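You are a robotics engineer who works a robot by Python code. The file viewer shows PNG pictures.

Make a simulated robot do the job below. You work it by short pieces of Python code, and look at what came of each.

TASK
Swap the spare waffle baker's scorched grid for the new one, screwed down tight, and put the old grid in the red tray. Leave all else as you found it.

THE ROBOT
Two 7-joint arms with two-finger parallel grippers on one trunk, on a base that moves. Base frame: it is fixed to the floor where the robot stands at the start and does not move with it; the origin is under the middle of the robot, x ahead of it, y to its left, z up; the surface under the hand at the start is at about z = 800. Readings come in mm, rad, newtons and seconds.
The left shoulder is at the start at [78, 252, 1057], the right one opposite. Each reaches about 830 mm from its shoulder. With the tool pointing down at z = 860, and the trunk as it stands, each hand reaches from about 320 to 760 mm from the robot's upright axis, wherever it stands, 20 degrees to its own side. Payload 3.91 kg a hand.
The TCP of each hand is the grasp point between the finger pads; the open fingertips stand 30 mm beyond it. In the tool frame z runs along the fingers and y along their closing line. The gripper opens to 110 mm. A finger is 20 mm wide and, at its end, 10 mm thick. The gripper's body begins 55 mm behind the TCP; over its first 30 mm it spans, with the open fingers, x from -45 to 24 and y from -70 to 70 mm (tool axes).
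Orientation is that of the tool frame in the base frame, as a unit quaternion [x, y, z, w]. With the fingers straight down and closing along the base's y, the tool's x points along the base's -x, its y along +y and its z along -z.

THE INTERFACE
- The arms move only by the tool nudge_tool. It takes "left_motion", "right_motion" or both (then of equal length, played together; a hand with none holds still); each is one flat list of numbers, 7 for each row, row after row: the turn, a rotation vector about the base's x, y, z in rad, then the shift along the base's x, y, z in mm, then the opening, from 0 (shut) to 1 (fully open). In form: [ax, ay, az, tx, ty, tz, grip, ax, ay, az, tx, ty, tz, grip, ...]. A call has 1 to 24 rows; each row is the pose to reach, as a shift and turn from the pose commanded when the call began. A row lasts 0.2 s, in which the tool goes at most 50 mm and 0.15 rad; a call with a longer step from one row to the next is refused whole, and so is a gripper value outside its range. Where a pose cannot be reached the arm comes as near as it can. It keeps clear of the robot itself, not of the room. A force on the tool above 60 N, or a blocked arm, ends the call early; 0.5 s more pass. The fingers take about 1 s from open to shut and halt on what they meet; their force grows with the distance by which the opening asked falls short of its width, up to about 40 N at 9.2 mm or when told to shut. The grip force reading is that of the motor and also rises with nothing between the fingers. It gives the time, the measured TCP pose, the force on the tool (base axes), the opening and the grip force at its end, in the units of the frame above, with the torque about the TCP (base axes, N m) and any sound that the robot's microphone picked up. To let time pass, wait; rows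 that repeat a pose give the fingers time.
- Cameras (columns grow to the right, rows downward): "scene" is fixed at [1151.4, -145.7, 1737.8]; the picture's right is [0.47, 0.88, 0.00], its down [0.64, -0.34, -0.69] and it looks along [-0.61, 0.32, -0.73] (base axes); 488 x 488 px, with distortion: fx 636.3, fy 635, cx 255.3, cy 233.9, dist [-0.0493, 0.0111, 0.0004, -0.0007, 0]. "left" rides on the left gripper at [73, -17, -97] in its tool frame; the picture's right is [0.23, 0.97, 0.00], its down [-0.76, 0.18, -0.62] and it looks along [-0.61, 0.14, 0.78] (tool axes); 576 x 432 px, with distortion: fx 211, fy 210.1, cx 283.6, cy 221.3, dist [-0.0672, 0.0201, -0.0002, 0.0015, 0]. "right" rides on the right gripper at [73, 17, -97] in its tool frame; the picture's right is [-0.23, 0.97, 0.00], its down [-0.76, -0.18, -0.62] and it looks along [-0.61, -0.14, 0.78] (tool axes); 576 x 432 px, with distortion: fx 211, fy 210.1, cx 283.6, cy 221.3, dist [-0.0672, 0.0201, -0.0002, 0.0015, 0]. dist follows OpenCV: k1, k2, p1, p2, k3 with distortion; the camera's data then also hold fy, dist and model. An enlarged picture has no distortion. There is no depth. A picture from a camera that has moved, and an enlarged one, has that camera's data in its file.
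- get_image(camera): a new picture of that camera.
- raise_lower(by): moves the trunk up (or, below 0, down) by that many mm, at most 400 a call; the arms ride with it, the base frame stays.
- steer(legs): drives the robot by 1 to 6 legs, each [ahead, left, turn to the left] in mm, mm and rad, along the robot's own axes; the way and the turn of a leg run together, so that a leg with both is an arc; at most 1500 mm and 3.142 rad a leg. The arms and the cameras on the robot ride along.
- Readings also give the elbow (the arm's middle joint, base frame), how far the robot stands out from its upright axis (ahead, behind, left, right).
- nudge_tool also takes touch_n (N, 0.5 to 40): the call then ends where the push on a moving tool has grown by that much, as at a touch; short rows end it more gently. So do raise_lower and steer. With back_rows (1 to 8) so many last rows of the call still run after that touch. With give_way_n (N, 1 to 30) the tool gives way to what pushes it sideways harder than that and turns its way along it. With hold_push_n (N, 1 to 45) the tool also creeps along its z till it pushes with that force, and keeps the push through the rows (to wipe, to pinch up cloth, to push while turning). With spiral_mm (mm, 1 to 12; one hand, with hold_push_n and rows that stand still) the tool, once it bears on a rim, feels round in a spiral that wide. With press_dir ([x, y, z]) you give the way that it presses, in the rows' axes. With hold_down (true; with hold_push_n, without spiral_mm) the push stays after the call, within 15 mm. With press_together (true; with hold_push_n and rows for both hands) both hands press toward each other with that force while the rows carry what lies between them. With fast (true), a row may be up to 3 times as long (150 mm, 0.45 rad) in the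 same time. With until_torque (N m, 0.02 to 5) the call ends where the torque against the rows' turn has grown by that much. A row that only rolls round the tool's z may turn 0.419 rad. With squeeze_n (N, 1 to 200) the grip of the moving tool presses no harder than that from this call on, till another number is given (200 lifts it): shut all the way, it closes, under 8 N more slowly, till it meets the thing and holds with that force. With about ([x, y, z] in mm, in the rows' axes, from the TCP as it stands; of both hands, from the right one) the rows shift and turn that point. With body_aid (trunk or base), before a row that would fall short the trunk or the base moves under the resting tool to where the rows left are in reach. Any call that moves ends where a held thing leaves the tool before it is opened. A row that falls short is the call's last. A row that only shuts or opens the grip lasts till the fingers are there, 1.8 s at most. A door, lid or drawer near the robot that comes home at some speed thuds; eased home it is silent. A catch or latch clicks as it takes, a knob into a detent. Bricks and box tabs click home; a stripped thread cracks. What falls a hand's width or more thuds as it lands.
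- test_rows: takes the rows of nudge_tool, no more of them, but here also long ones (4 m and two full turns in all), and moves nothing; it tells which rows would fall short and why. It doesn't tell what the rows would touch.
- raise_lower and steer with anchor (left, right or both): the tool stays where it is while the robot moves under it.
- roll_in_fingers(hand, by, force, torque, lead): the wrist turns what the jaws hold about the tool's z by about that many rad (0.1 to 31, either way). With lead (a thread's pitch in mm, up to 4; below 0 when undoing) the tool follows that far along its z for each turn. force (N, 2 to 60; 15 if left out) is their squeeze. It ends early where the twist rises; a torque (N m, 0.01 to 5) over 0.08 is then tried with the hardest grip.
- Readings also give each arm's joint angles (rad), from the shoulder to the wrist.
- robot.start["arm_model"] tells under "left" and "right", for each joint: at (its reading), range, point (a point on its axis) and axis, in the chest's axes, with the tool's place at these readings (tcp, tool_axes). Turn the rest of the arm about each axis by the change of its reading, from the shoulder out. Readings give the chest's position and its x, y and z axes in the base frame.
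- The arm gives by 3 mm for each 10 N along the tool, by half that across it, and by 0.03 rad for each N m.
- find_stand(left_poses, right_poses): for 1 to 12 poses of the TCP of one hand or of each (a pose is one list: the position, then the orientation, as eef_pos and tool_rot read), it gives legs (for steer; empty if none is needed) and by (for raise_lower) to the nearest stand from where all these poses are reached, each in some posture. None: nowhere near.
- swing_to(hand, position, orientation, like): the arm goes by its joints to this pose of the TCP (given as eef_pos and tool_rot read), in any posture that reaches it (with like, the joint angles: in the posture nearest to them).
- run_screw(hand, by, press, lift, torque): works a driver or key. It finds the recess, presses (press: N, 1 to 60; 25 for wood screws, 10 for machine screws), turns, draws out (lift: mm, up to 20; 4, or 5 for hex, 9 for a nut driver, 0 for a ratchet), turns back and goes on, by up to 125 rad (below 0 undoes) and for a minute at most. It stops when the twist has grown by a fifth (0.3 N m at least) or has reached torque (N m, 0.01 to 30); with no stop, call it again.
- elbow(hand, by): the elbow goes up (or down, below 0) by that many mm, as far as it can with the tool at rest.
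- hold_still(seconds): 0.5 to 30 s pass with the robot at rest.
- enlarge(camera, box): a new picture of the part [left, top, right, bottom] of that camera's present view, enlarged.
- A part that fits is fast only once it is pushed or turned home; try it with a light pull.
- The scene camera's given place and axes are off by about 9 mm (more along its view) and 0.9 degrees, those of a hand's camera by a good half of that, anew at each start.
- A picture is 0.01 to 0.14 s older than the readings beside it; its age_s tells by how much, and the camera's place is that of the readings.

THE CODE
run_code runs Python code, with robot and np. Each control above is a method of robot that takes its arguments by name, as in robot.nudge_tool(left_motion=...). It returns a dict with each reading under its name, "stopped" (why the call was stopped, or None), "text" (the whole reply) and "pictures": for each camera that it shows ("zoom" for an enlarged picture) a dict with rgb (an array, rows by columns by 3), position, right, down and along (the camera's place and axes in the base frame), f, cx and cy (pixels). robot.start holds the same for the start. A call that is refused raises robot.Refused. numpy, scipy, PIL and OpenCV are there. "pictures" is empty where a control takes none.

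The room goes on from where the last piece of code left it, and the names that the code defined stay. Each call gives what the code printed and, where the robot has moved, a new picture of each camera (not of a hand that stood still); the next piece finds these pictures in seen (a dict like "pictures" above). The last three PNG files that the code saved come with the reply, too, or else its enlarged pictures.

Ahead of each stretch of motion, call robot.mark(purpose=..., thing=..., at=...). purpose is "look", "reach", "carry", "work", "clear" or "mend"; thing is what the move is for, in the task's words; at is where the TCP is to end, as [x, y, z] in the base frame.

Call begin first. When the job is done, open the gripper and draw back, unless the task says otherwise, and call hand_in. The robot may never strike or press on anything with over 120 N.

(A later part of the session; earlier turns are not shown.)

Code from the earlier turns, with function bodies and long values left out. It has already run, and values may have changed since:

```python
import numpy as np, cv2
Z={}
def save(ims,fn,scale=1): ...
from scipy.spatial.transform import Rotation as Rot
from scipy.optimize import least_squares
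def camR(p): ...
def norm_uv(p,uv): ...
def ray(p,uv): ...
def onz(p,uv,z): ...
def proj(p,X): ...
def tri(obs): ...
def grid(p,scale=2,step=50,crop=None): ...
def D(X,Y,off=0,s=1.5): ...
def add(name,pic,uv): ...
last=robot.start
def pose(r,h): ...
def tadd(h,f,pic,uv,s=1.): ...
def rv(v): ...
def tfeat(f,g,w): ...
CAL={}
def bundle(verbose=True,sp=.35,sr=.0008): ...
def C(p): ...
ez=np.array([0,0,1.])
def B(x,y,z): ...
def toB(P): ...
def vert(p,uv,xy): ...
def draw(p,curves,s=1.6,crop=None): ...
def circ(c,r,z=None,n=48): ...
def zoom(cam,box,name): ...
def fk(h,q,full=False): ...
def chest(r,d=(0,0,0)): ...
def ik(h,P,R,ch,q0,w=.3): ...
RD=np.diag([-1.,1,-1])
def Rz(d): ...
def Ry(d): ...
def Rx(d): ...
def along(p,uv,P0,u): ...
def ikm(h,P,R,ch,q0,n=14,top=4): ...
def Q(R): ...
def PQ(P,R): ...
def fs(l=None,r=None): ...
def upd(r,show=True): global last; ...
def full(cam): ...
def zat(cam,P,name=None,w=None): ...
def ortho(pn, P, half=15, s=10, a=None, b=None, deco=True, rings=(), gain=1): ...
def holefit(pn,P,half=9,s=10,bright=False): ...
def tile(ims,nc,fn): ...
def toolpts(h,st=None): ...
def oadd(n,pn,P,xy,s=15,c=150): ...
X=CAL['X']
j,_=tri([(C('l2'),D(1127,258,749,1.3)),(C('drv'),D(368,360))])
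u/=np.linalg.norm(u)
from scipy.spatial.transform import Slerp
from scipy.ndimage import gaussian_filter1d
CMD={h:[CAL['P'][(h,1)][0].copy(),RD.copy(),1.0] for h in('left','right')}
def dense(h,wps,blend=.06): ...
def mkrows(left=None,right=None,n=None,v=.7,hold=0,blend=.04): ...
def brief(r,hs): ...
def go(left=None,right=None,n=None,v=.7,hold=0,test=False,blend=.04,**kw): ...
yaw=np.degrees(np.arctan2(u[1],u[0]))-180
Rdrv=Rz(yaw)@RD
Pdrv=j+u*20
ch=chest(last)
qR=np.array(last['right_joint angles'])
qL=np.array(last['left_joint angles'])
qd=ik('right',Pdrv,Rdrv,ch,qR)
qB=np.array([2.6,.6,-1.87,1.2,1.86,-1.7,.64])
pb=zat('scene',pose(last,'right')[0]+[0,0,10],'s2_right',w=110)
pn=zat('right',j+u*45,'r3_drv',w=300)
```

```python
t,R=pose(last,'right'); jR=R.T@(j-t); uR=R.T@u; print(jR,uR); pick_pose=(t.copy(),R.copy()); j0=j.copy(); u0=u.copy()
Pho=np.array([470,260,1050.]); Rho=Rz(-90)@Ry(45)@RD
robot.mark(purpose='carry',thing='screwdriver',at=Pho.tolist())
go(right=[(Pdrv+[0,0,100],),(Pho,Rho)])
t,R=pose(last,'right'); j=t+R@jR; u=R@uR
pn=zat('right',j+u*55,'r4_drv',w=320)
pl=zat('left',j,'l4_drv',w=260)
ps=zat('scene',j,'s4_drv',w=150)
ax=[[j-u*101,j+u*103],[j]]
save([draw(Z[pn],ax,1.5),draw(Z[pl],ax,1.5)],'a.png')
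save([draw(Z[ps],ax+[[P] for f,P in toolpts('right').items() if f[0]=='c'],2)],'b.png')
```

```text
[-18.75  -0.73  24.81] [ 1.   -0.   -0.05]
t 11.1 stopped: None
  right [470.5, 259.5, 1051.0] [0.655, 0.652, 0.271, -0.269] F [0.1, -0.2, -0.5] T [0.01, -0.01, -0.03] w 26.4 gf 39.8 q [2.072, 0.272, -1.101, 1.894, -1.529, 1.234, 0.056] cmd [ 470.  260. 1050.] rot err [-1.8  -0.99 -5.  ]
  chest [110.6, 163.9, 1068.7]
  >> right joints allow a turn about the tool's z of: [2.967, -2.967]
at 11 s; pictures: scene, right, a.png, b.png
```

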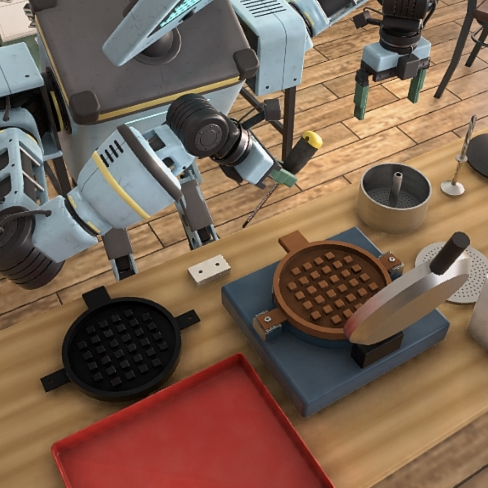

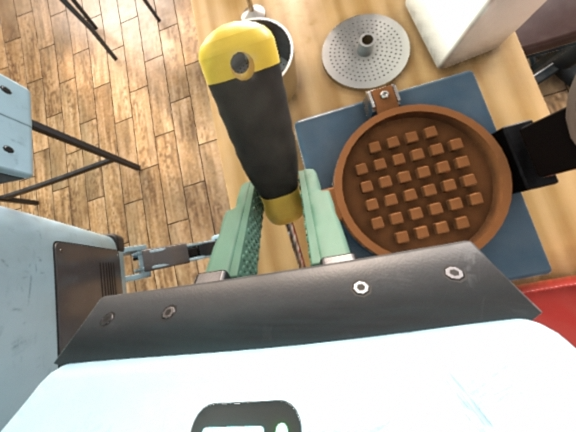

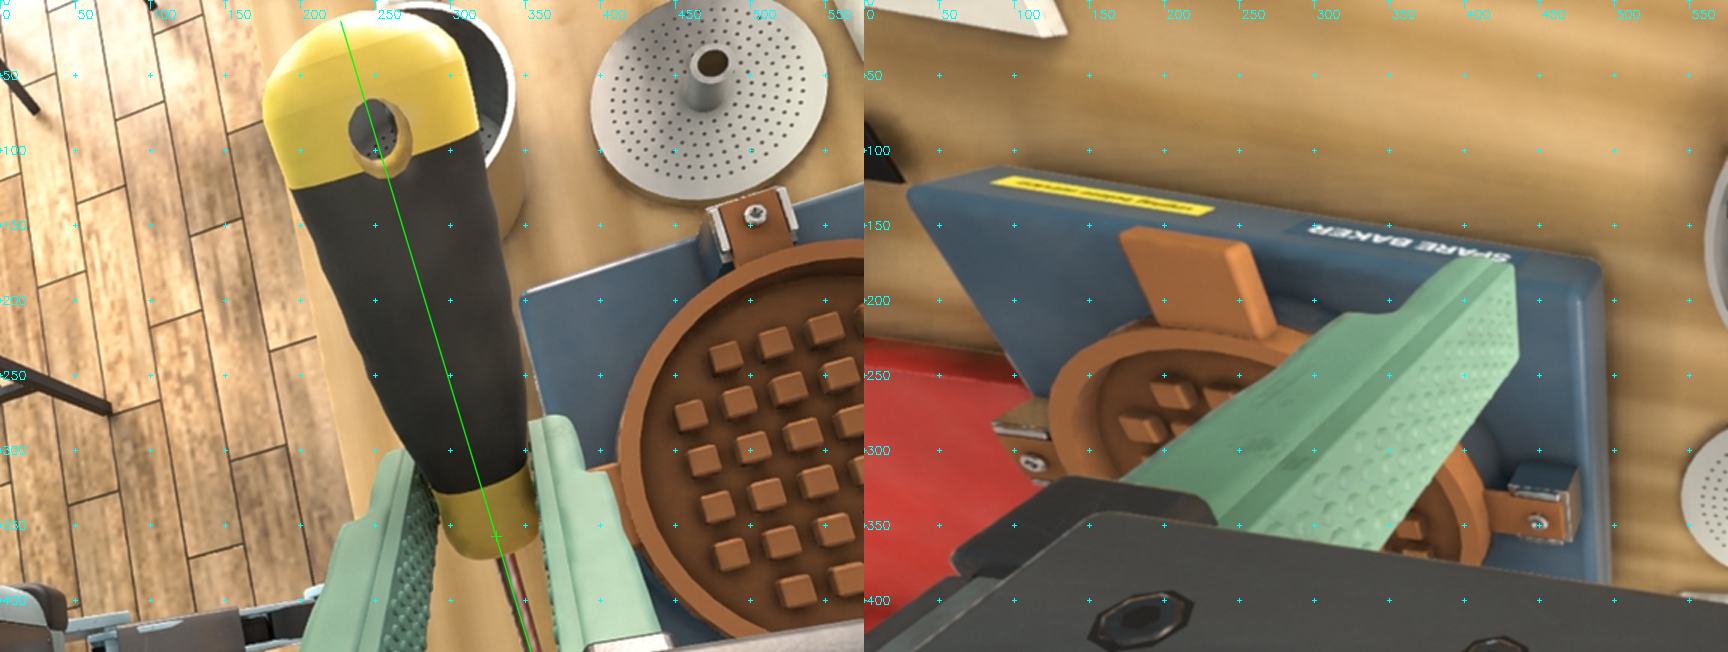

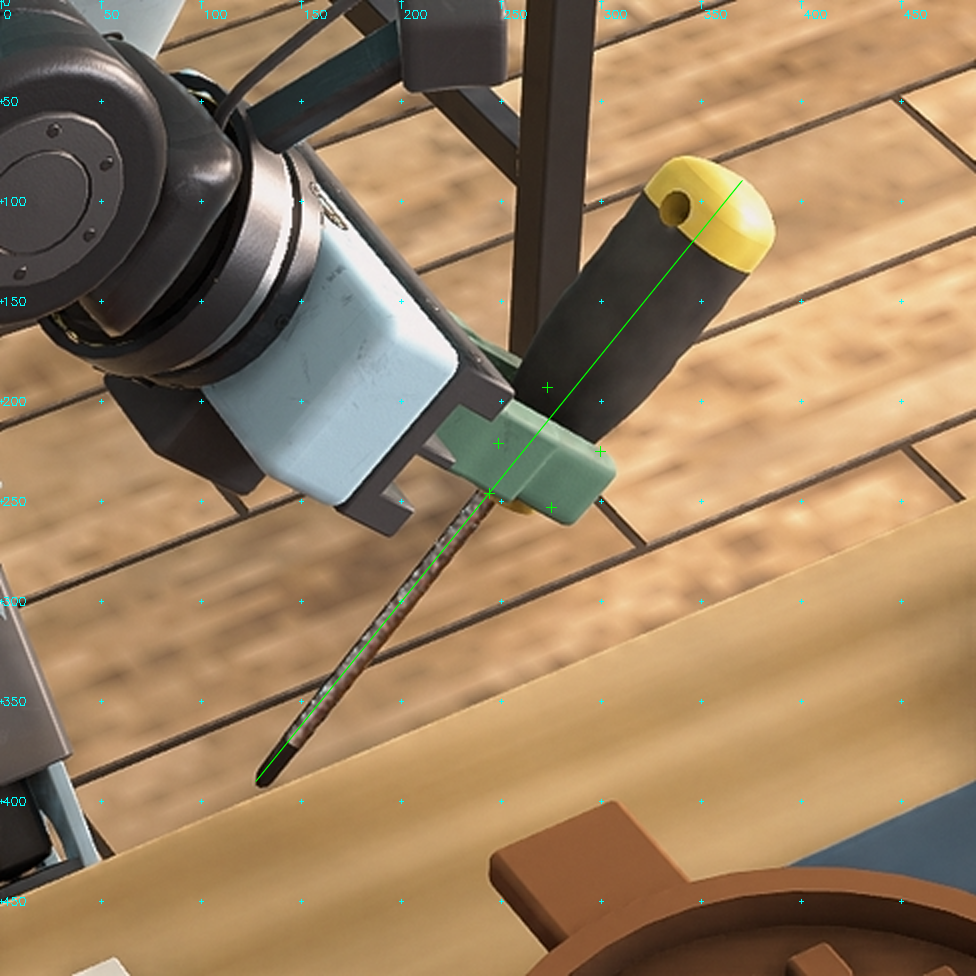

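```python
jR[1]=0; t,R=pose(last,'right'); j=t+R@jR; u=R@uR
zl=-u; yl=R[:,2]-(R[:,2]@zl)*zl; yl/=np.linalg.norm(yl); Rl=np.array([np.cross(yl,zl),yl,zl]).T
Ppre=j+u*150; Pg=j+u*68
ch=chest(last); b=ikm('left',Ppre,Rl,ch,qB,n=3,top=1);print(b,ik('left',Pg,Rl,ch,b[0][1]))
def swing(h,P,R,like=None):
    kw={} if like is None else {'like':[float(x) for x in like]}
    r=upd(robot.swing_to(hand=h,position=[float(x) for x in P],orientation=Q(R),**kw),False); CMD[h][0]=np.array(P,float); CMD[h][1]=R.copy(); brief(r,[h]); return r
robot.mark(purpose='reach',thing='screwdriver',at=Pg.tolist())
swing('left',Ppre,Rl,b[0][1])
t,R=pose(last,'right'); j=t+R@jR; u=R@uR; ax=[[j-u*101,j+u*103],[j]]
tl,Rl_=pose(last,'left'); print(t,Rl_.T@(j-tl),Rl_.T@u)
pl=zat('left',j+u*30,'l5_drv',w=260)
ps=zat('scene',j+u*100,'s5_drv',w=170)
save([draw(Z[pl],ax,1.5),draw(Z[ps],ax+[[P] for f,P in toolpts('left').items() if f[:2]!=('b',1)],1.6)],'a.png')
```

```text
[(1.25, array([ 2.52,  1.09, -1.35,  1.94,  2.37, -1.39,  1.01]), 0.45, array([ 291.06,  698.14, 1130.25]))] (array([ 2.43,  1.03, -1.42,  2.08,  2.24, -1.19,  1.08]), 0.0, 0.43, array([ 314.34,  686.05, 1119.14]))
t 16.0 stopped: None
  left [470.6, 363.8, 1133.3] [0.001, 0.932, -0.361, 0.001] F [-0.2, -0.5, 0.2] T [0.01, -0.01, 0.01] w 109.8 gf 0.0 q [2.466, 1.089, -1.276, 1.941, 2.353, -1.412, 1.033] cmd [ 470.75  364.28 1131.5 ] rot err [-4.45 -0.66  2.92]
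  chest [110.6, 163.7, 1066.8]
[ 470.1  259.2 1050.9] [  0.69   2.08 151.28] [-0. -0. -1.]
at 16 s; pictures: scene, left, a.png
```

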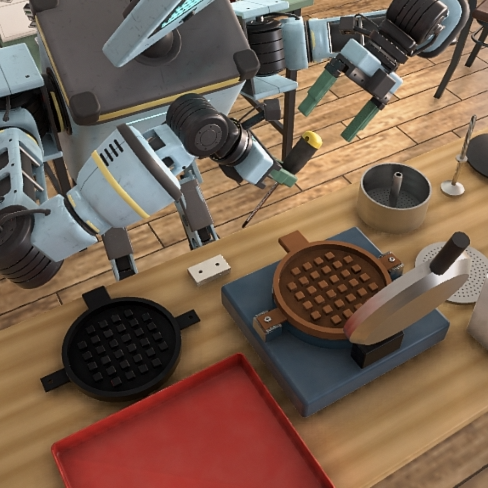

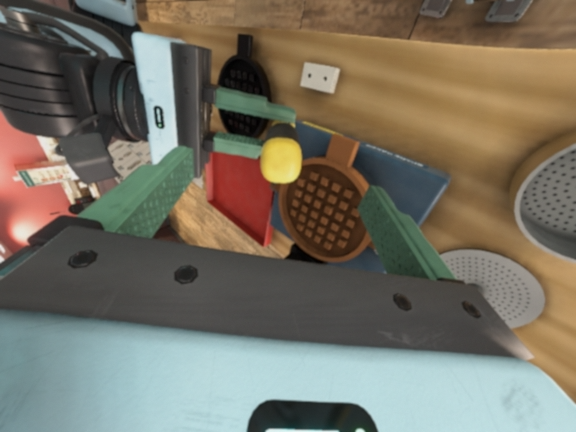

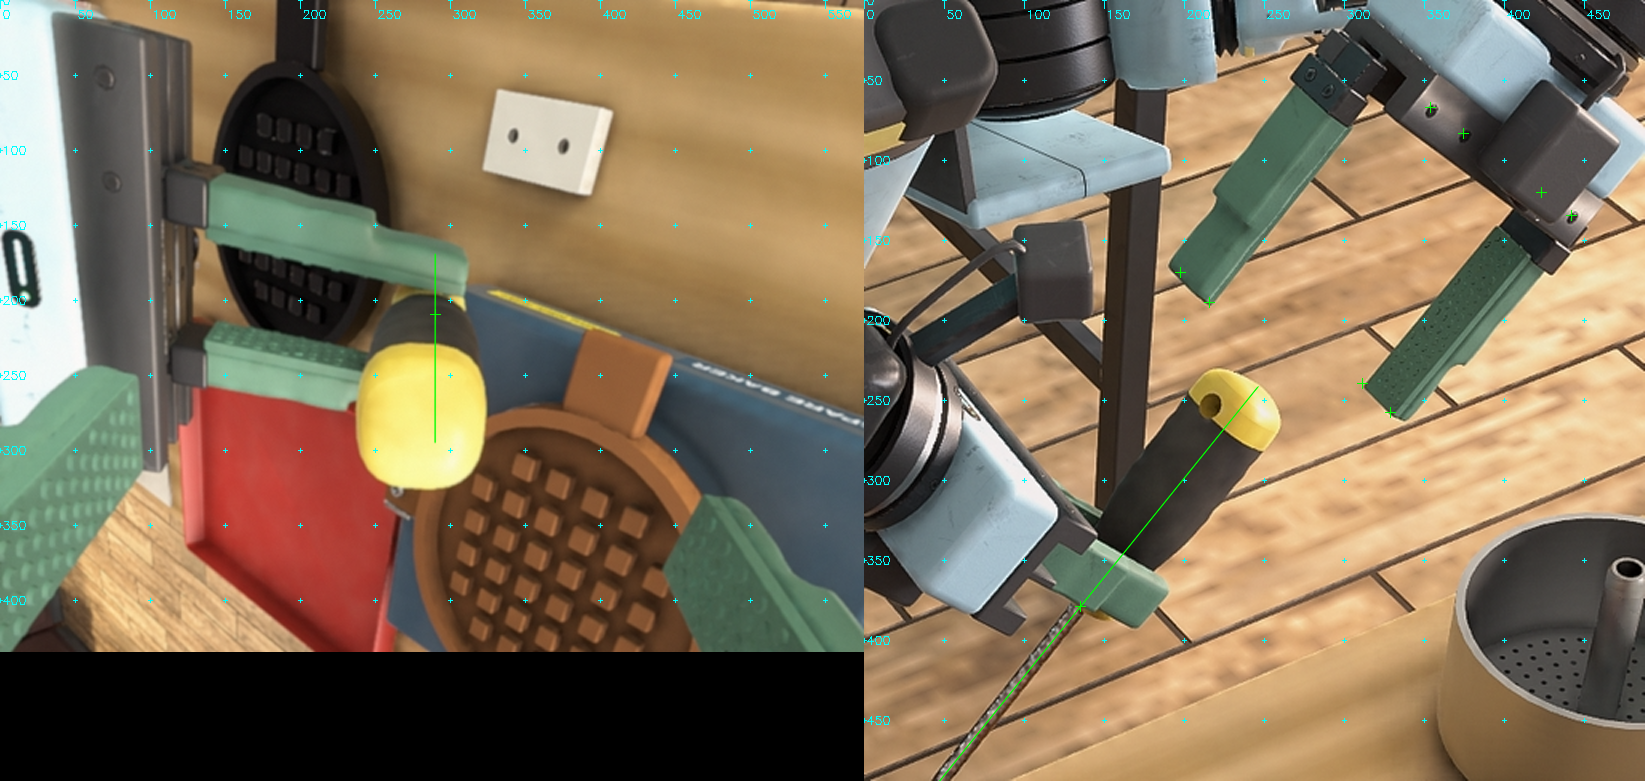

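```python
def fitline(obs,j,u):
    a=np.cross(u,[1,0,0]);a/=np.linalg.norm(a);b=np.cross(u,a)
    rs=[]
    for p,*uvs in obs:
        rr=[ray(C(p),uv) for uv in uvs]; d=sum(x[1] for x in rr); rs.append((rr[0][0],d/np.linalg.norm(d)))
    def L(x):
        uu=u+a*x[2]+b*x[3]; return j+a*x[0]+b*x[1],uu/np.linalg.norm(uu)
    def f(x):
        P,uu=L(x); return [(o-P)@np.cross(uu,d)/np.linalg.norm(np.cross(uu,d)) for o,d in rs]
    s=least_squares(f,np.zeros(4)); print('res',s.fun); return L(s.x)
ob=[('s4_drv',D(260,783,0,2)),('s4_drv',D(486,498,0,2)),('s4_drv',D(643,192,0,2),D(751,272,0,2)),('r4_drv',D(290,190),D(480,129)),('r4_drv',D(436,495),D(529,466)),('r4_drv',D(533,645)),('l5_drv',D(357,420),D(486,420))]
j,u=fitline(ob,j,u); print(Rl_.T@(j-tl),Rl_.T@u*1000,R.T@(j-t),R.T@u*1000)
# relative correction from the measured left pose
zl=-u; yl=R[:,2]-(R[:,2]@zl)*zl; yl/=np.linalg.norm(yl); Rl=np.array([np.cross(yl,zl),yl,zl]).T
Rg=Rl@Rl_.T@CMD['left'][1]; Pg=j+u*68+(CMD['left'][0]-tl)
print(Pg)
go(left=[(Pg,Rg,.45)],n=6)
tl,Rl_=pose(last,'left'); print(Rl_.T@(j-tl),Rl_.T@u*1000); ax=[[j-u*101,j+u*103],[j]]
la=[[tl+Rl_[:,2]*169,tl-Rl_[:,2]*35]]
pl=zat('left',j+u*20,'l6_drv',w=260)
pn=zat('right',j+u*55,'r6_drv',w=320)
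ps=zat('scene',j+u*20,'s6_drv',w=170)
save([draw(Z[pl],la,1.5),draw(Z[pn],la,1.5)],'a.png');save([draw(Z[ps],la+[[P] for f,P in toolpts('left').items() if f[:2]!=('b',1)],2)],'b.png')
```

```text
res [ 0.09 -0.18 -0.45  0.35  0.2  -0.11 -0.29]
[ -0.36   0.96 151.29] [  -0.96  -21.73 -999.76] [-18.81   1.05  23.69] [997.56  -1.51 -69.79]
[ 471.27  307.78 1070.28]
t 17.6 stopped: None
  left [471.0, 308.4, 1070.3] [0.002, 0.938, -0.348, 0.001] F [-0.5, 0.3, -0.4] T [0.02, -0.01, -0.05] w 49.6 gf 0.0 q [2.372, 1.007, -1.33, 2.072, 2.199, -1.237, 1.127] cmd [ 471.27  307.78 1070.28] rot err [ 2.38 -3.48  0.1 ]
  chest [110.5, 163.8, 1066.8]
  >> left joints allow a turn about the tool's z of: [4.363, -2.094]
[-0.12 -2.46 67.37] [  -0.21    6.83 -999.98]
at 18 s; pictures: scene, left, a.png, b.png
```

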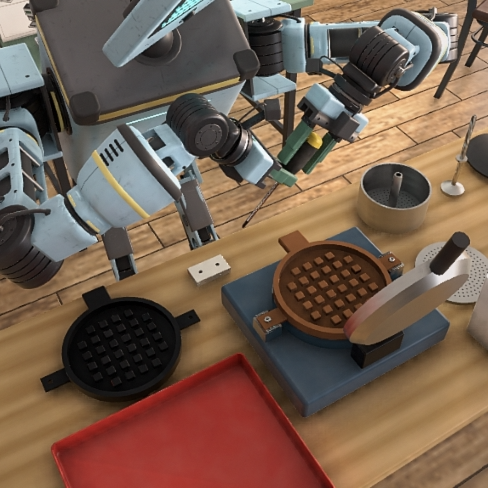

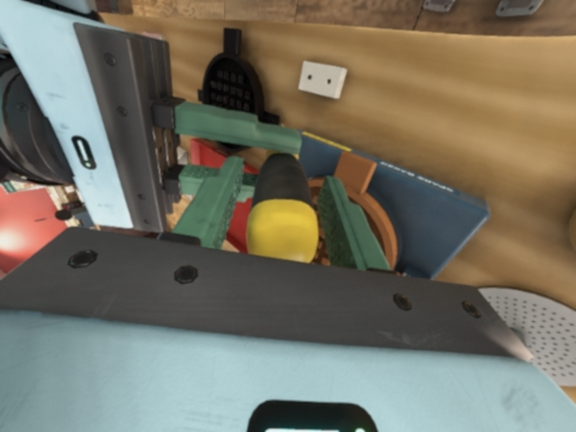

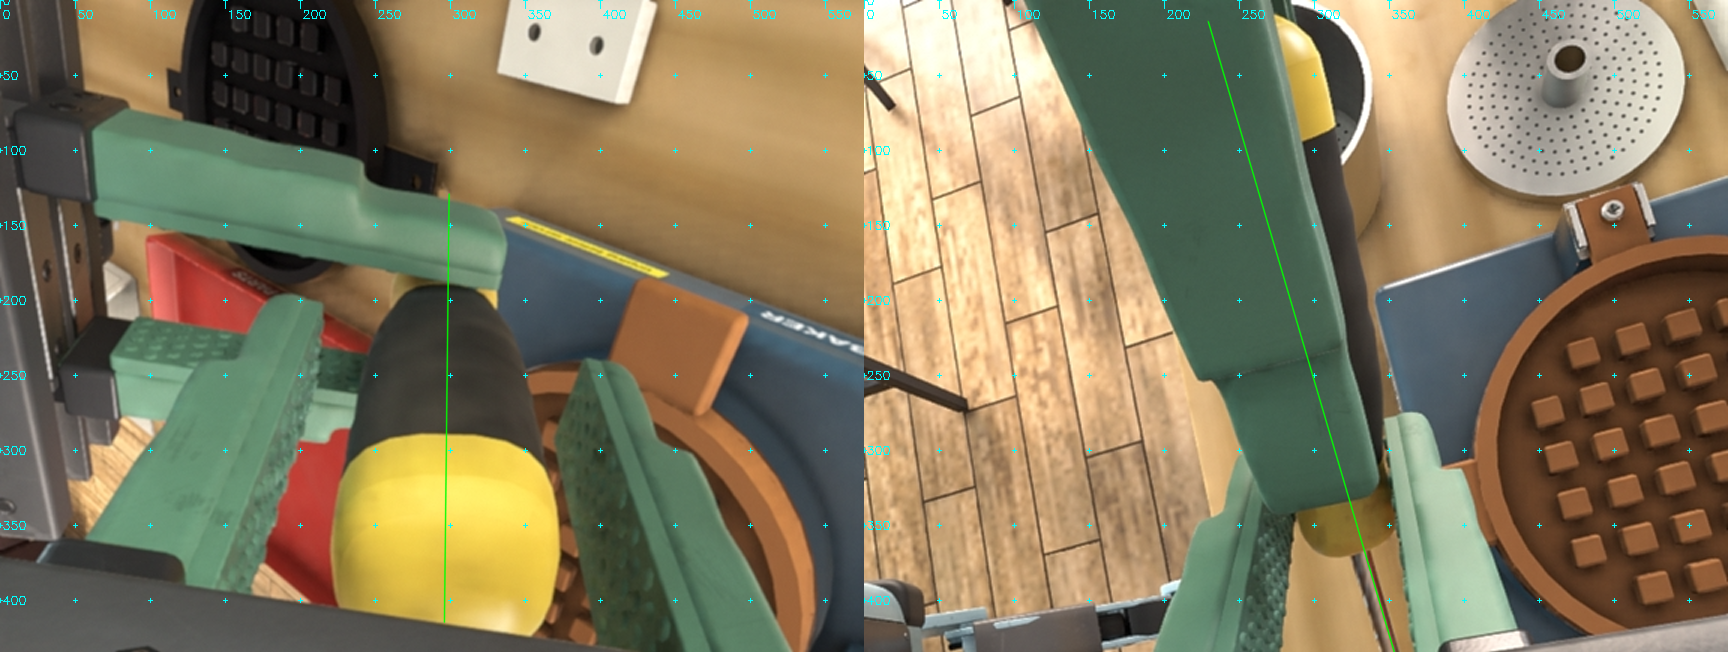

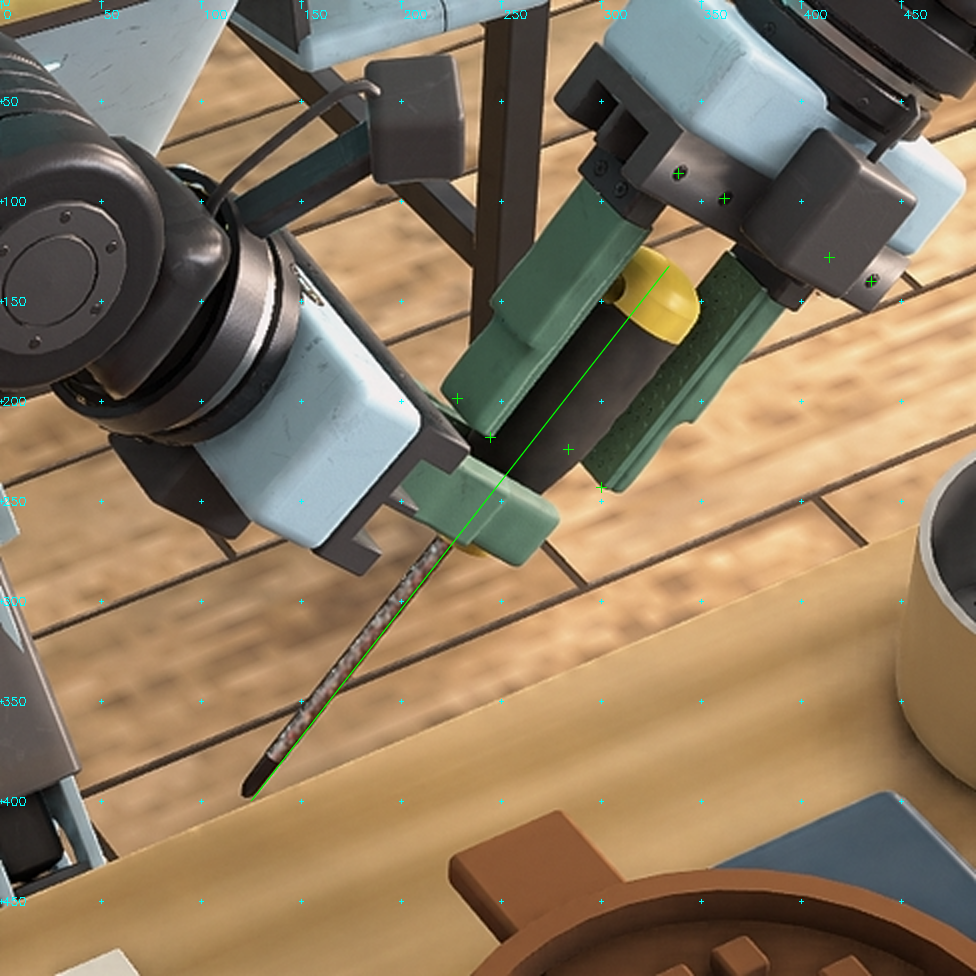

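```python
go(left=[(None,None,0)],n=1)
print(last['right_force'],last['right_ft_torque'])
HO={h:[CMD[h][0].copy(),CMD[h][1].copy()] for h in CMD}; HOq={h:last[h+'_joint angles'] for h in CMD}
if 27<last['left_grip_width']<37:
    Prest=np.array([450,60,1030.])
    robot.mark(purpose='clear',thing='screwdriver',at=Prest.tolist())
    go(right=[(None,None,.5)],n=1)
    go(right=[(Pho-Rho[:,2]*50,),(Prest,Rz(-30)@RD,.25)],test=True)
    pl=zat('left',j+u*20,'l7_drv',w=260)
    save([grid(Z[pl],1.5)],'a.png')
```

```text
t 18.4 stopped: None
  left [471.0, 308.1, 1070.4] [0.003, 0.937, -0.349, 0.001] F [0.4, -0.8, 0.5] T [-0.04, 0.02, 0.03] w 28.9 gf 39.8 q [2.372, 1.005, -1.33, 2.072, 2.199, -1.236, 1.127] cmd [ 471.27  307.78 1070.28] rot err [-0.19 -4.18 -1.77]
  chest [110.5, 163.7, 1066.8]
  >> left_mean force: [-0.02, -0.36, 0.37]
  >> right_mean force: [0.06, 0.62, -1.27]
  >> left joints allow a turn about the tool's z of: [4.363, -2.094]
[0.7, 2.1, -1.4] [-0.03, 0.01, -0.01]
t 19.2 stopped: None
  right [470.1, 259.6, 1050.7] [0.654, 0.653, 0.27, -0.27] F [-1.0, 0.3, 0.3] T [0.01, 0.02, -0.02] w 55.5 gf 0.0 q [2.086, 0.274, -1.11, 1.894, -1.52, 1.227, 0.058] cmd [ 470.  260. 1050.] rot err [-1.8   0.54 -1.31]
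  chest [110.5, 163.7, 1066.8]
  >> left_mean force: [-0.27, -0.13, 0.05]
  >> right_mean force: [-0.24, 0.32, -0.39]
  >> right joints allow a turn about the tool's z of: [2.967, -2.967]
every row is in reach
at 19 s; pictures: scene, right, left, a.png
```

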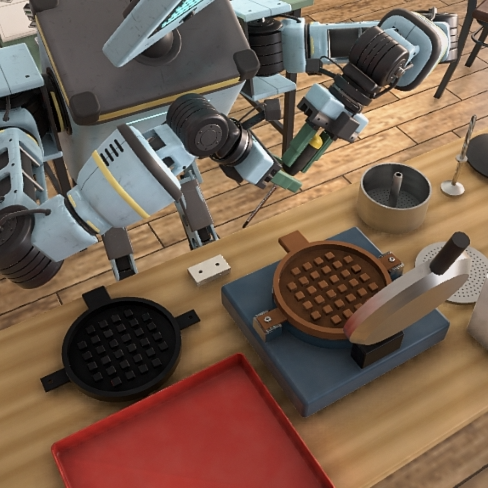

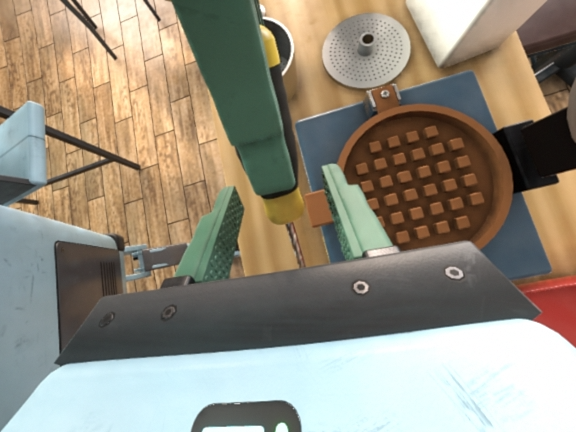

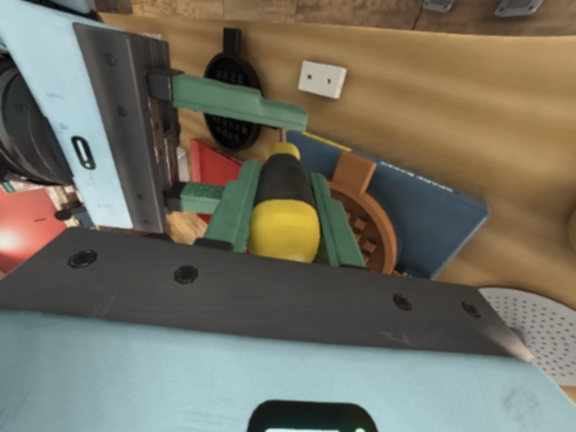

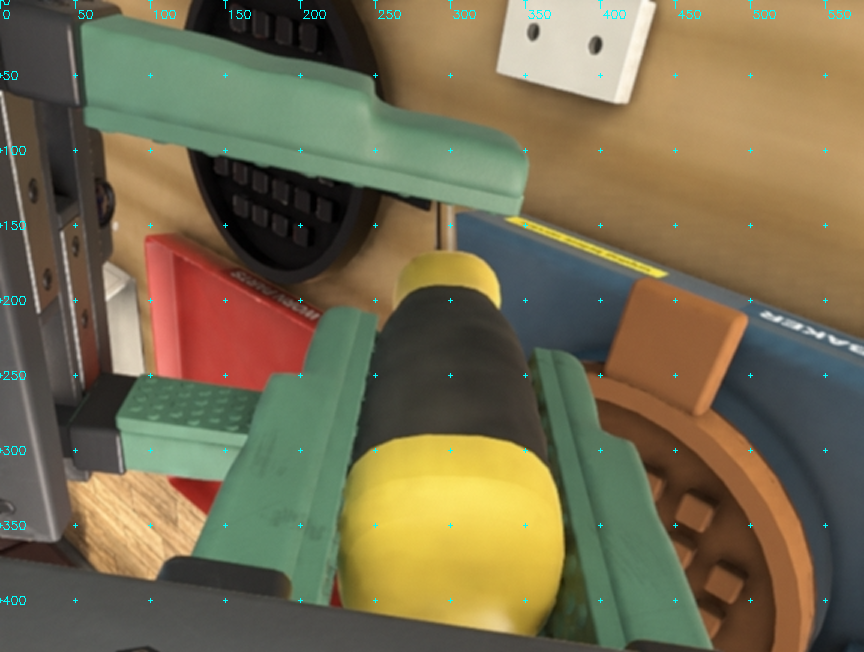

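```python
Prest=np.array([500,20,1010.])
robot.mark(purpose='clear',thing='screwdriver',at=Prest.tolist())
go(right=[(Pho-Rho[:,2]*50,),(Prest,RD,.25)])
LT=168.4
PA=X['sA']+[0,0,LT+25]
go(left=[((CMD['left'][0]+PA)/2+[0,0,20],Rx(-20)@RD),(PA,RD)],test=True)
pl=zat('left',j-u*80,'l8_tip'); pr=zat('right',j-u*101,'r8_tip'); ps=zat('scene',j-u*80,'s8_tip')
tl,Rl_=pose(last,'left'); la=[[tl+Rl_[:,2]*LT]]
save([draw(Z[p],la,1.1) for p in(pl,pr,ps)],'a.png')
```

```text
t 23.8 stopped: None
  right [499.6, 20.4, 1010.2] [0.0, 1.0, -0.001, -0.002] F [-0.4, -0.4, 0.1] T [-0.01, 0.0, 0.01] w 26.3 gf 0.0 q [2.363, 0.639, -1.395, 1.93, -1.285, 1.794, -1.803] cmd [ 500.   20. 1010.] rot err [-2.  4.  0.]
  chest [110.6, 163.7, 1066.6]
  >> right joints allow a turn about the tool's z of: [5.061, -1.222]
every row is in reach
at 24 s; pictures: scene, right, a.png
```

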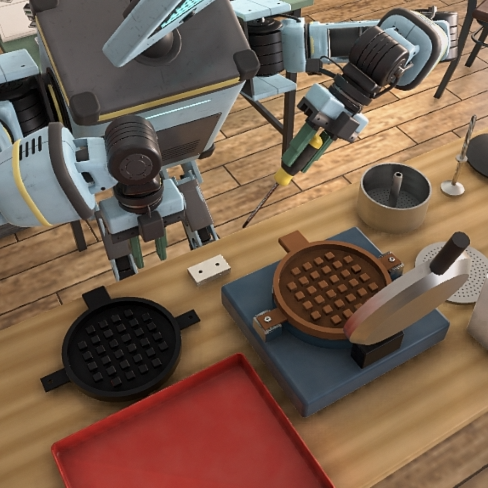

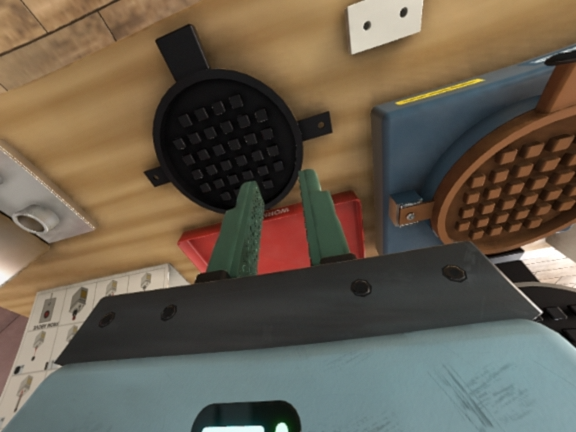

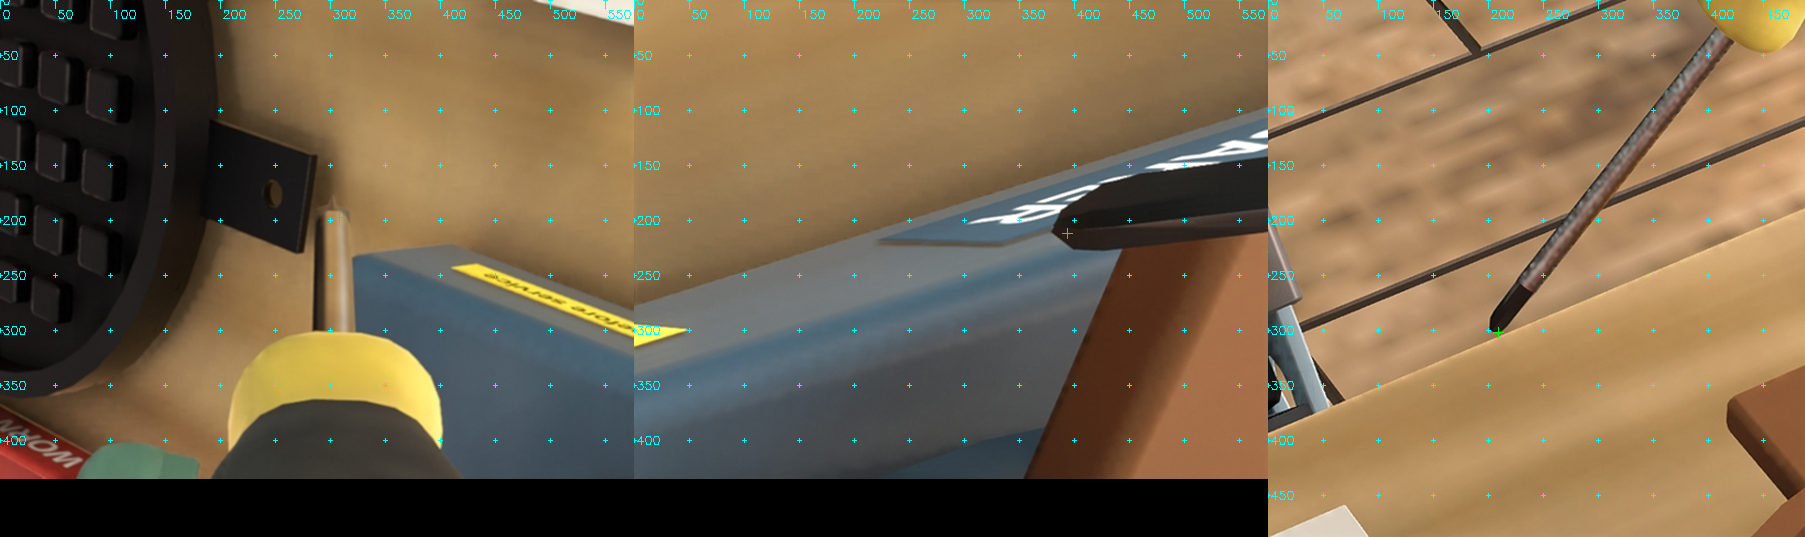

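```python
PA=X['sA']+[0,0,LT+8]
robot.mark(purpose='reach',thing='right screw of the scorched grid',at=PA.tolist())
go(left=[((CMD['left'][0]+PA)/2+[0,0,25],Rx(-20)@RD),(PA+[0,0,20],RD),(PA,)],hold=1)
def looktip(P,tag,cams=('left','right','scene')):
    tl,Rl_=pose(last,'left'); tp=tl+Rl_[:,2]*LT; print('tip by reading',tp,tp-P)
    ims=[]
    for c in cams:
        pn=zat(c,P+[0,0,5],f'{c[0]}{tag}'); uv=proj(C(pn),P+[0,0,5]).astype(int)
        x0=int(np.clip(uv[0]-70,0,Z[pn]['rgb'].shape[1]-140));y0=int(np.clip(uv[1]-70,0,Z[pn]['rgb'].shape[0]-140)); Z[pn]['crop']=(x0,y0)
        ims.append(draw(Z[pn],[[tp],[P]],4,crop=(x0,y0,x0+140,y0+140)))
    save(ims,'a.png')
looktip(X['sA'],'9A')
```

```text
t 26.2 stopped: None
  left [627.7, 161.9, 1069.9] [0.0, 1.0, -0.001, 0.0] F [-0.1, 0.6, -0.7] T [-0.01, 0.0, -0.03] w 28.8 gf 39.7 q [2.555, 0.017, -1.635, 0.956, 1.95, -1.763, 0.962] cmd [ 627.62  162.11 1069.33] rot err [-2.  0.  0.]
  chest [110.6, 162.9, 1069.2]
  >> left joints allow a turn about the tool's z of: [4.014, -2.094]
tip by reading [627.7  161.56 901.5 ] [ 0.08 -0.54  8.57]
at 26 s; pictures: scene, left, a.png
```

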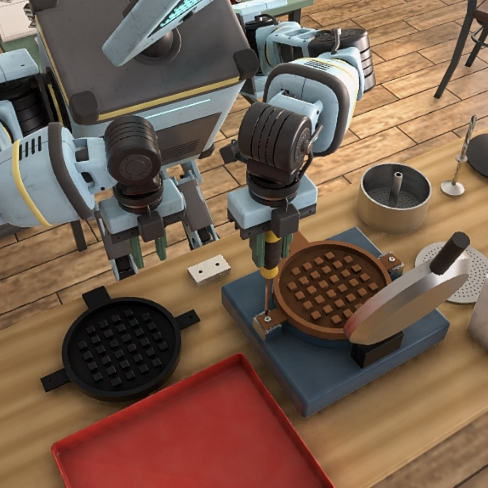

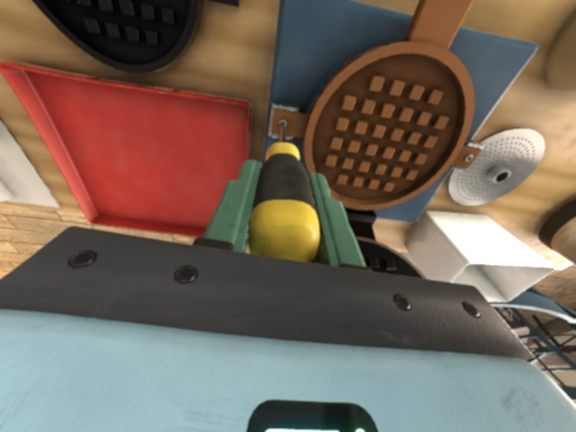

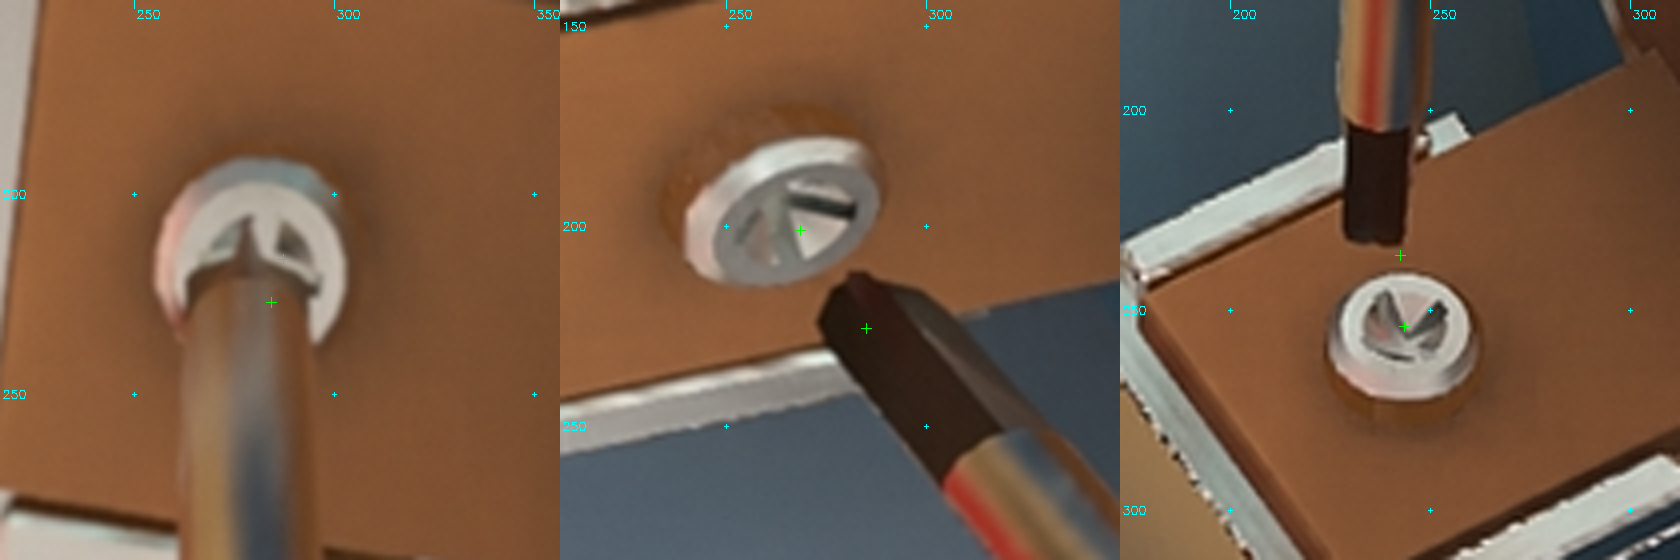

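```python
def CR(pn,x,y,k): return D(x,y,560*k,4)+Z[pn]['crop']
def rel(P,obs):
    o=[]
    for k,(pn,head,pt) in enumerate(obs):
        if pn: o.append((C(pn),CR(pn,*pt,k)-CR(pn,*head,k)+proj(C(pn),P)))
    T_,e=tri(o); return T_-P,e
print(rel(X['sA'],[(None,0,0),('r9A',(796,225),(838,292)),('s9A',(1404,321),(1373,236))]))
print(rel(X['sA'],[(None,0,0),('r9A',(796,225),(1000,468)),('s9A',(1404,321),(1380,108))]))
for yy in(270,290,310): print(rel(X['sA'],[('l9A',(252,248),(249,yy)),('r9A',(796,225),(838,292)),('s9A',(1404,321),(1373,236))]))
```

```text
(array([-2.02, -1.65,  8.02]), [0.18, 0.18])
(array([-1.88, -1.15, 22.72]), [0.3, 0.3])
(array([-1.5 , -1.13,  7.94]), [1.05, 0.6, 0.67])
(array([-1.13, -1.07,  8.04]), [1.5, 0.83, 0.96])
(array([-0.76, -1.  ,  8.14]), [1.98, 1.13, 1.25])
at 26 s; pictures: none, as the robot has not moved
```

```python
PA2=PA+[2.0,1.0,-3]
robot.mark(purpose='work',thing='right screw of the scorched grid',at=PA2.tolist())
go(left=[(PA2,)],n=2)
r=upd(robot.run_screw(hand='left',by=-12.6,press=10,lift=4),False); brief(r,['left'])
looktip(X['sA'],'10A')
```

```text
t 26.8 stopped: None
  left [629.9, 164.2, 1067.9] [0.0, 1.0, -0.001, 0.0] F [0.1, 0.1, -0.7] T [-0.01, 0.04, -0.01] w 28.8 gf 39.8 q [2.55, 0.019, -1.637, 0.956, 1.946, -1.758, 0.96] cmd [ 629.62  163.11 1066.33] rot err [-2.  0.  0.]
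  chest [110.7, 163.1, 1069.2]
  >> left joints allow a turn about the tool's z of: [4.014, -2.094]
t 93.5 stopped: None
  left [626.8, 164.3, 1066.0] [-0.658, 0.753, -0.001, 0.004] F [-0.1, 1.1, -0.9] T [0.01, 0.0, -0.01] w 28.8 gf 39.7 q [2.388, 0.012, -1.304, 0.983, 1.625, -1.93, 2.45] cmd [ 629.62  163.11 1066.33] rot err [  -2.18   -8.73 1436.33]
  chest [111.9, 163.4, 1067.3]
  >> turned: -1.937
tip by reading [628.04 164.93 897.61] [0.42 2.83 4.67]
at 94 s; pictures: scene, left, a.png
```

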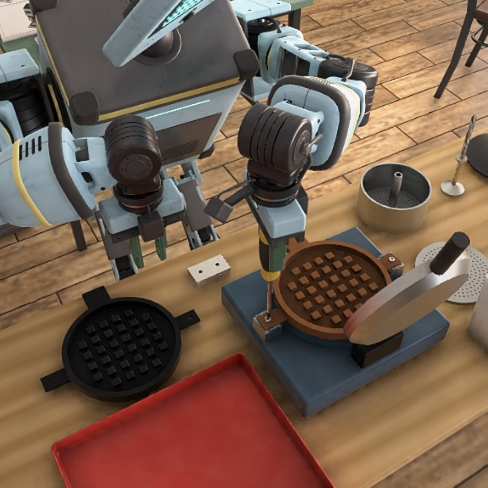

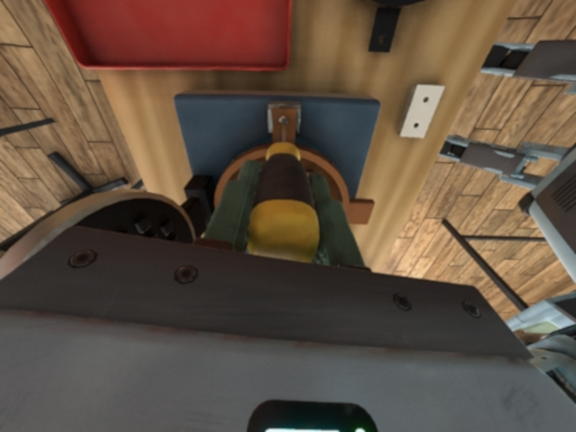

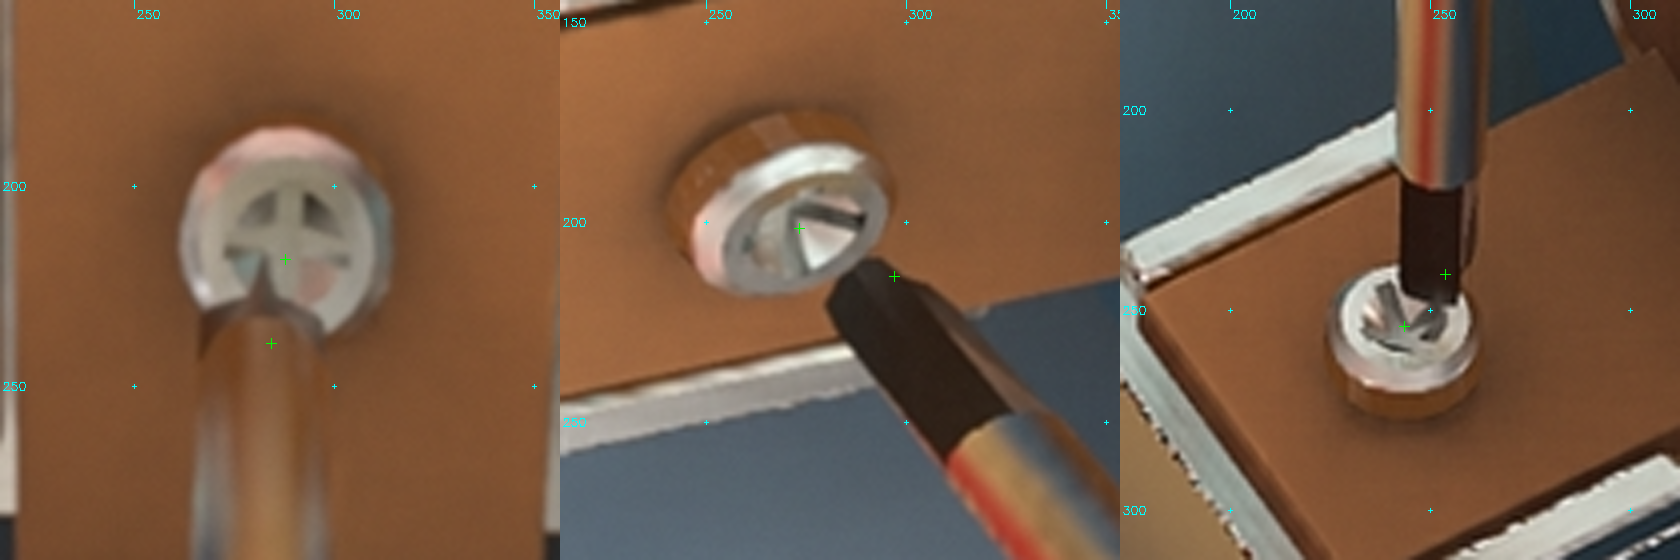

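```python
print(r['text']); print([k for k in r if k not in robot.start])
def side(pn,P,half=(8,8),s=30,**kw):
    d=P-C(pn)['position']; d[2]=0; d/=np.linalg.norm(d); return ortho(pn,P,half,s,a=np.cross(d,ez),b=ez,**kw)
tile([side(p,X['sA'],(8,10),24) for p in('s9A','s10A','r9A','r10A')]+[ortho(p,X['sA'],8,24,rings=(5,)) for p in('s9A','s10A','l9A','l10A')],4,'a.png')
```

```text
t: 93.5
left_eef_pos: [626.8, 164.3, 1066.0]
left_tool_rot: [-0.658, 0.753, -0.001, 0.004]
left_force: [-0.1, 1.1, -0.9]
left_ft_torque: [0.01, 0.0, -0.01]
left_grip_width: 28.8
left_grip_force: 39.7
left_joint angles: [2.388, 0.012, -1.304, 0.983, 1.625, -1.93, 2.45]
left_elbow: [449.4, 390.1, 1147.5]
right_eef_pos: [499.5, 20.5, 1010.2]
right_tool_rot: [0.001, 1.0, 0.0, -0.002]
right_force: [0.0, -0.1, -0.1]
right_ft_torque: [0.0, 0.0, -0.01]
right_grip_width: 26.3
right_grip_force: 0.1
right_joint angles: [2.361, 0.641, -1.395, 1.93, -1.285, 1.794, -1.801]
right_elbow: [405.2, -262.1, 1124.7]
trunk travel left (down, up): [-319.0, 195.0]
robot x, y, heading: [49.4, 165.0, 0.003]
stands out: [635.0, 313.0, 313.0, 494.0]
chest position: [111.9, 163.4, 1067.3]
chest axes: [[0.8425, 0.0, -0.5387], [0.0, 1.0, 0.0], [0.5387, 0.0, 0.8425]]
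turned: -1.937
['turned']
at 94 s; pictures: a.png
```

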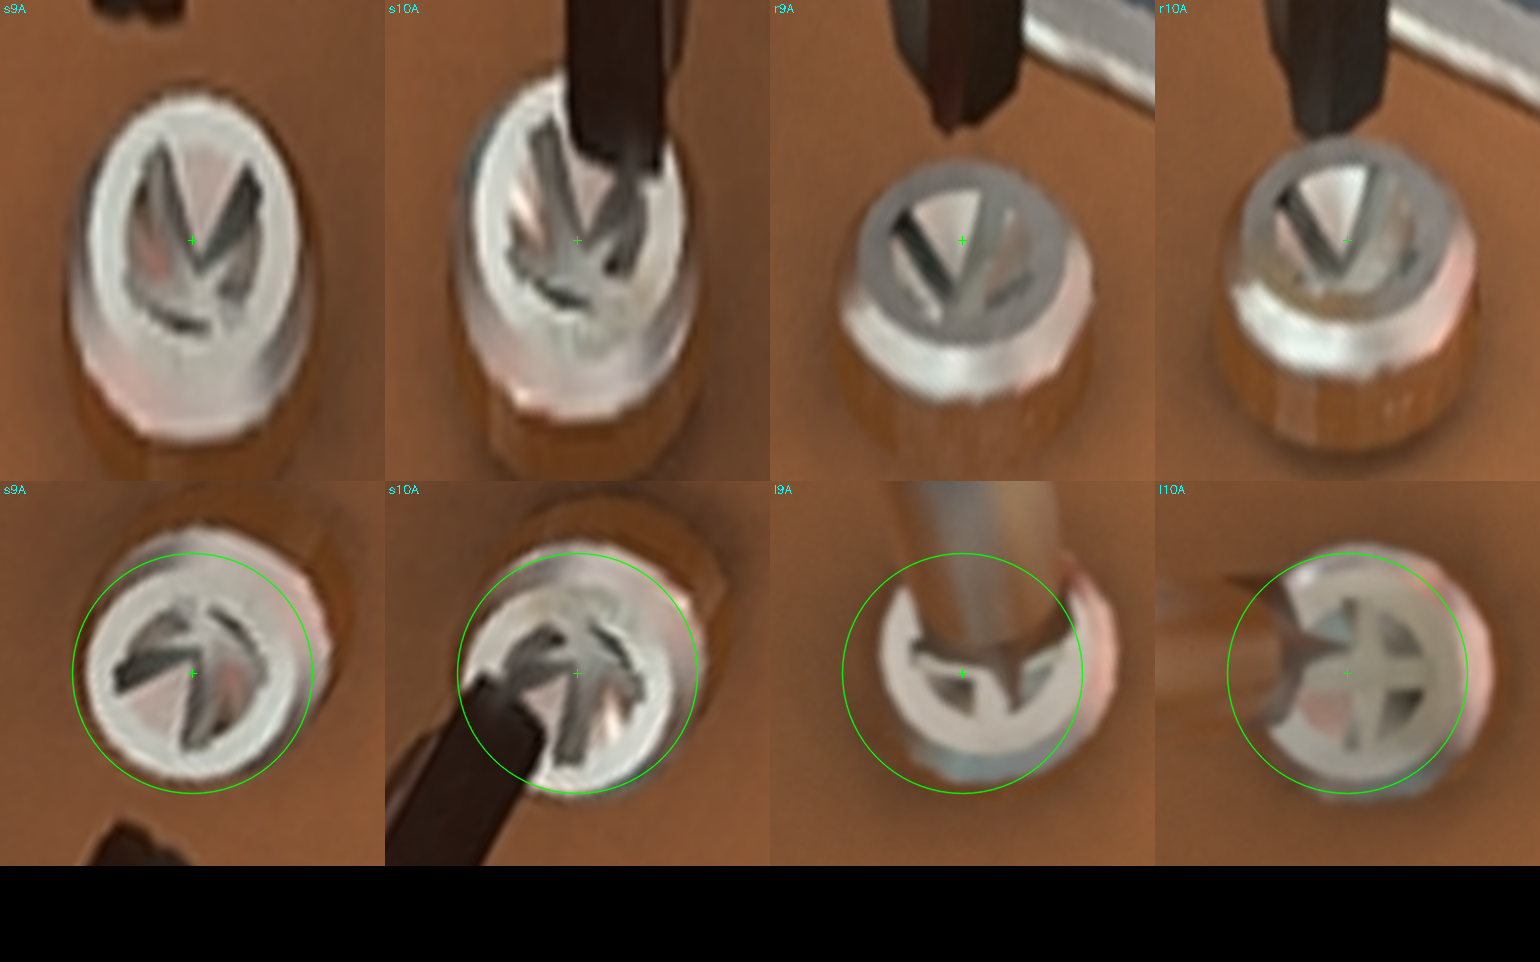

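```python
def sync(h):
    t,R=pose(last,h); CMD[h][0]=t; CMD[h][1]=R
sync('left')
PB=X['sB']+[1.7,1.0,LT+6]
robot.mark(purpose='reach',thing='left screw of the scorched grid',at=PB.tolist())
wp=[(CMD['left'][0]+[-3,3,34],),(PB+[0,-10,34],RD),(PB,)]
go(left=wp,test=True)
go(left=wp,hold=1,blend=.025)
looktip(X['sB'],'11B',cams=('left','scene'))
```

```text
every row is in reach
t 97.5 stopped: None
  left [615.1, 417.2, 1066.6] [0.0, 1.0, 0.0, -0.003] F [0.0, 0.5, -0.2] T [-0.01, -0.01, -0.03] w 28.8 gf 40.3 q [2.527, 0.675, -1.567, 1.408, 1.841, -1.864, 0.773] cmd [ 614.32  418.11 1067.56] rot err [0. 6. 0.]
  chest [111.9, 163.5, 1067.6]
  >> left joints allow a turn about the tool's z of: [3.665, -2.269]
tip by reading [614.09 417.2  898.2 ] [1.47 0.09 5.04]
at 97 s; pictures: scene, left, a.png
```

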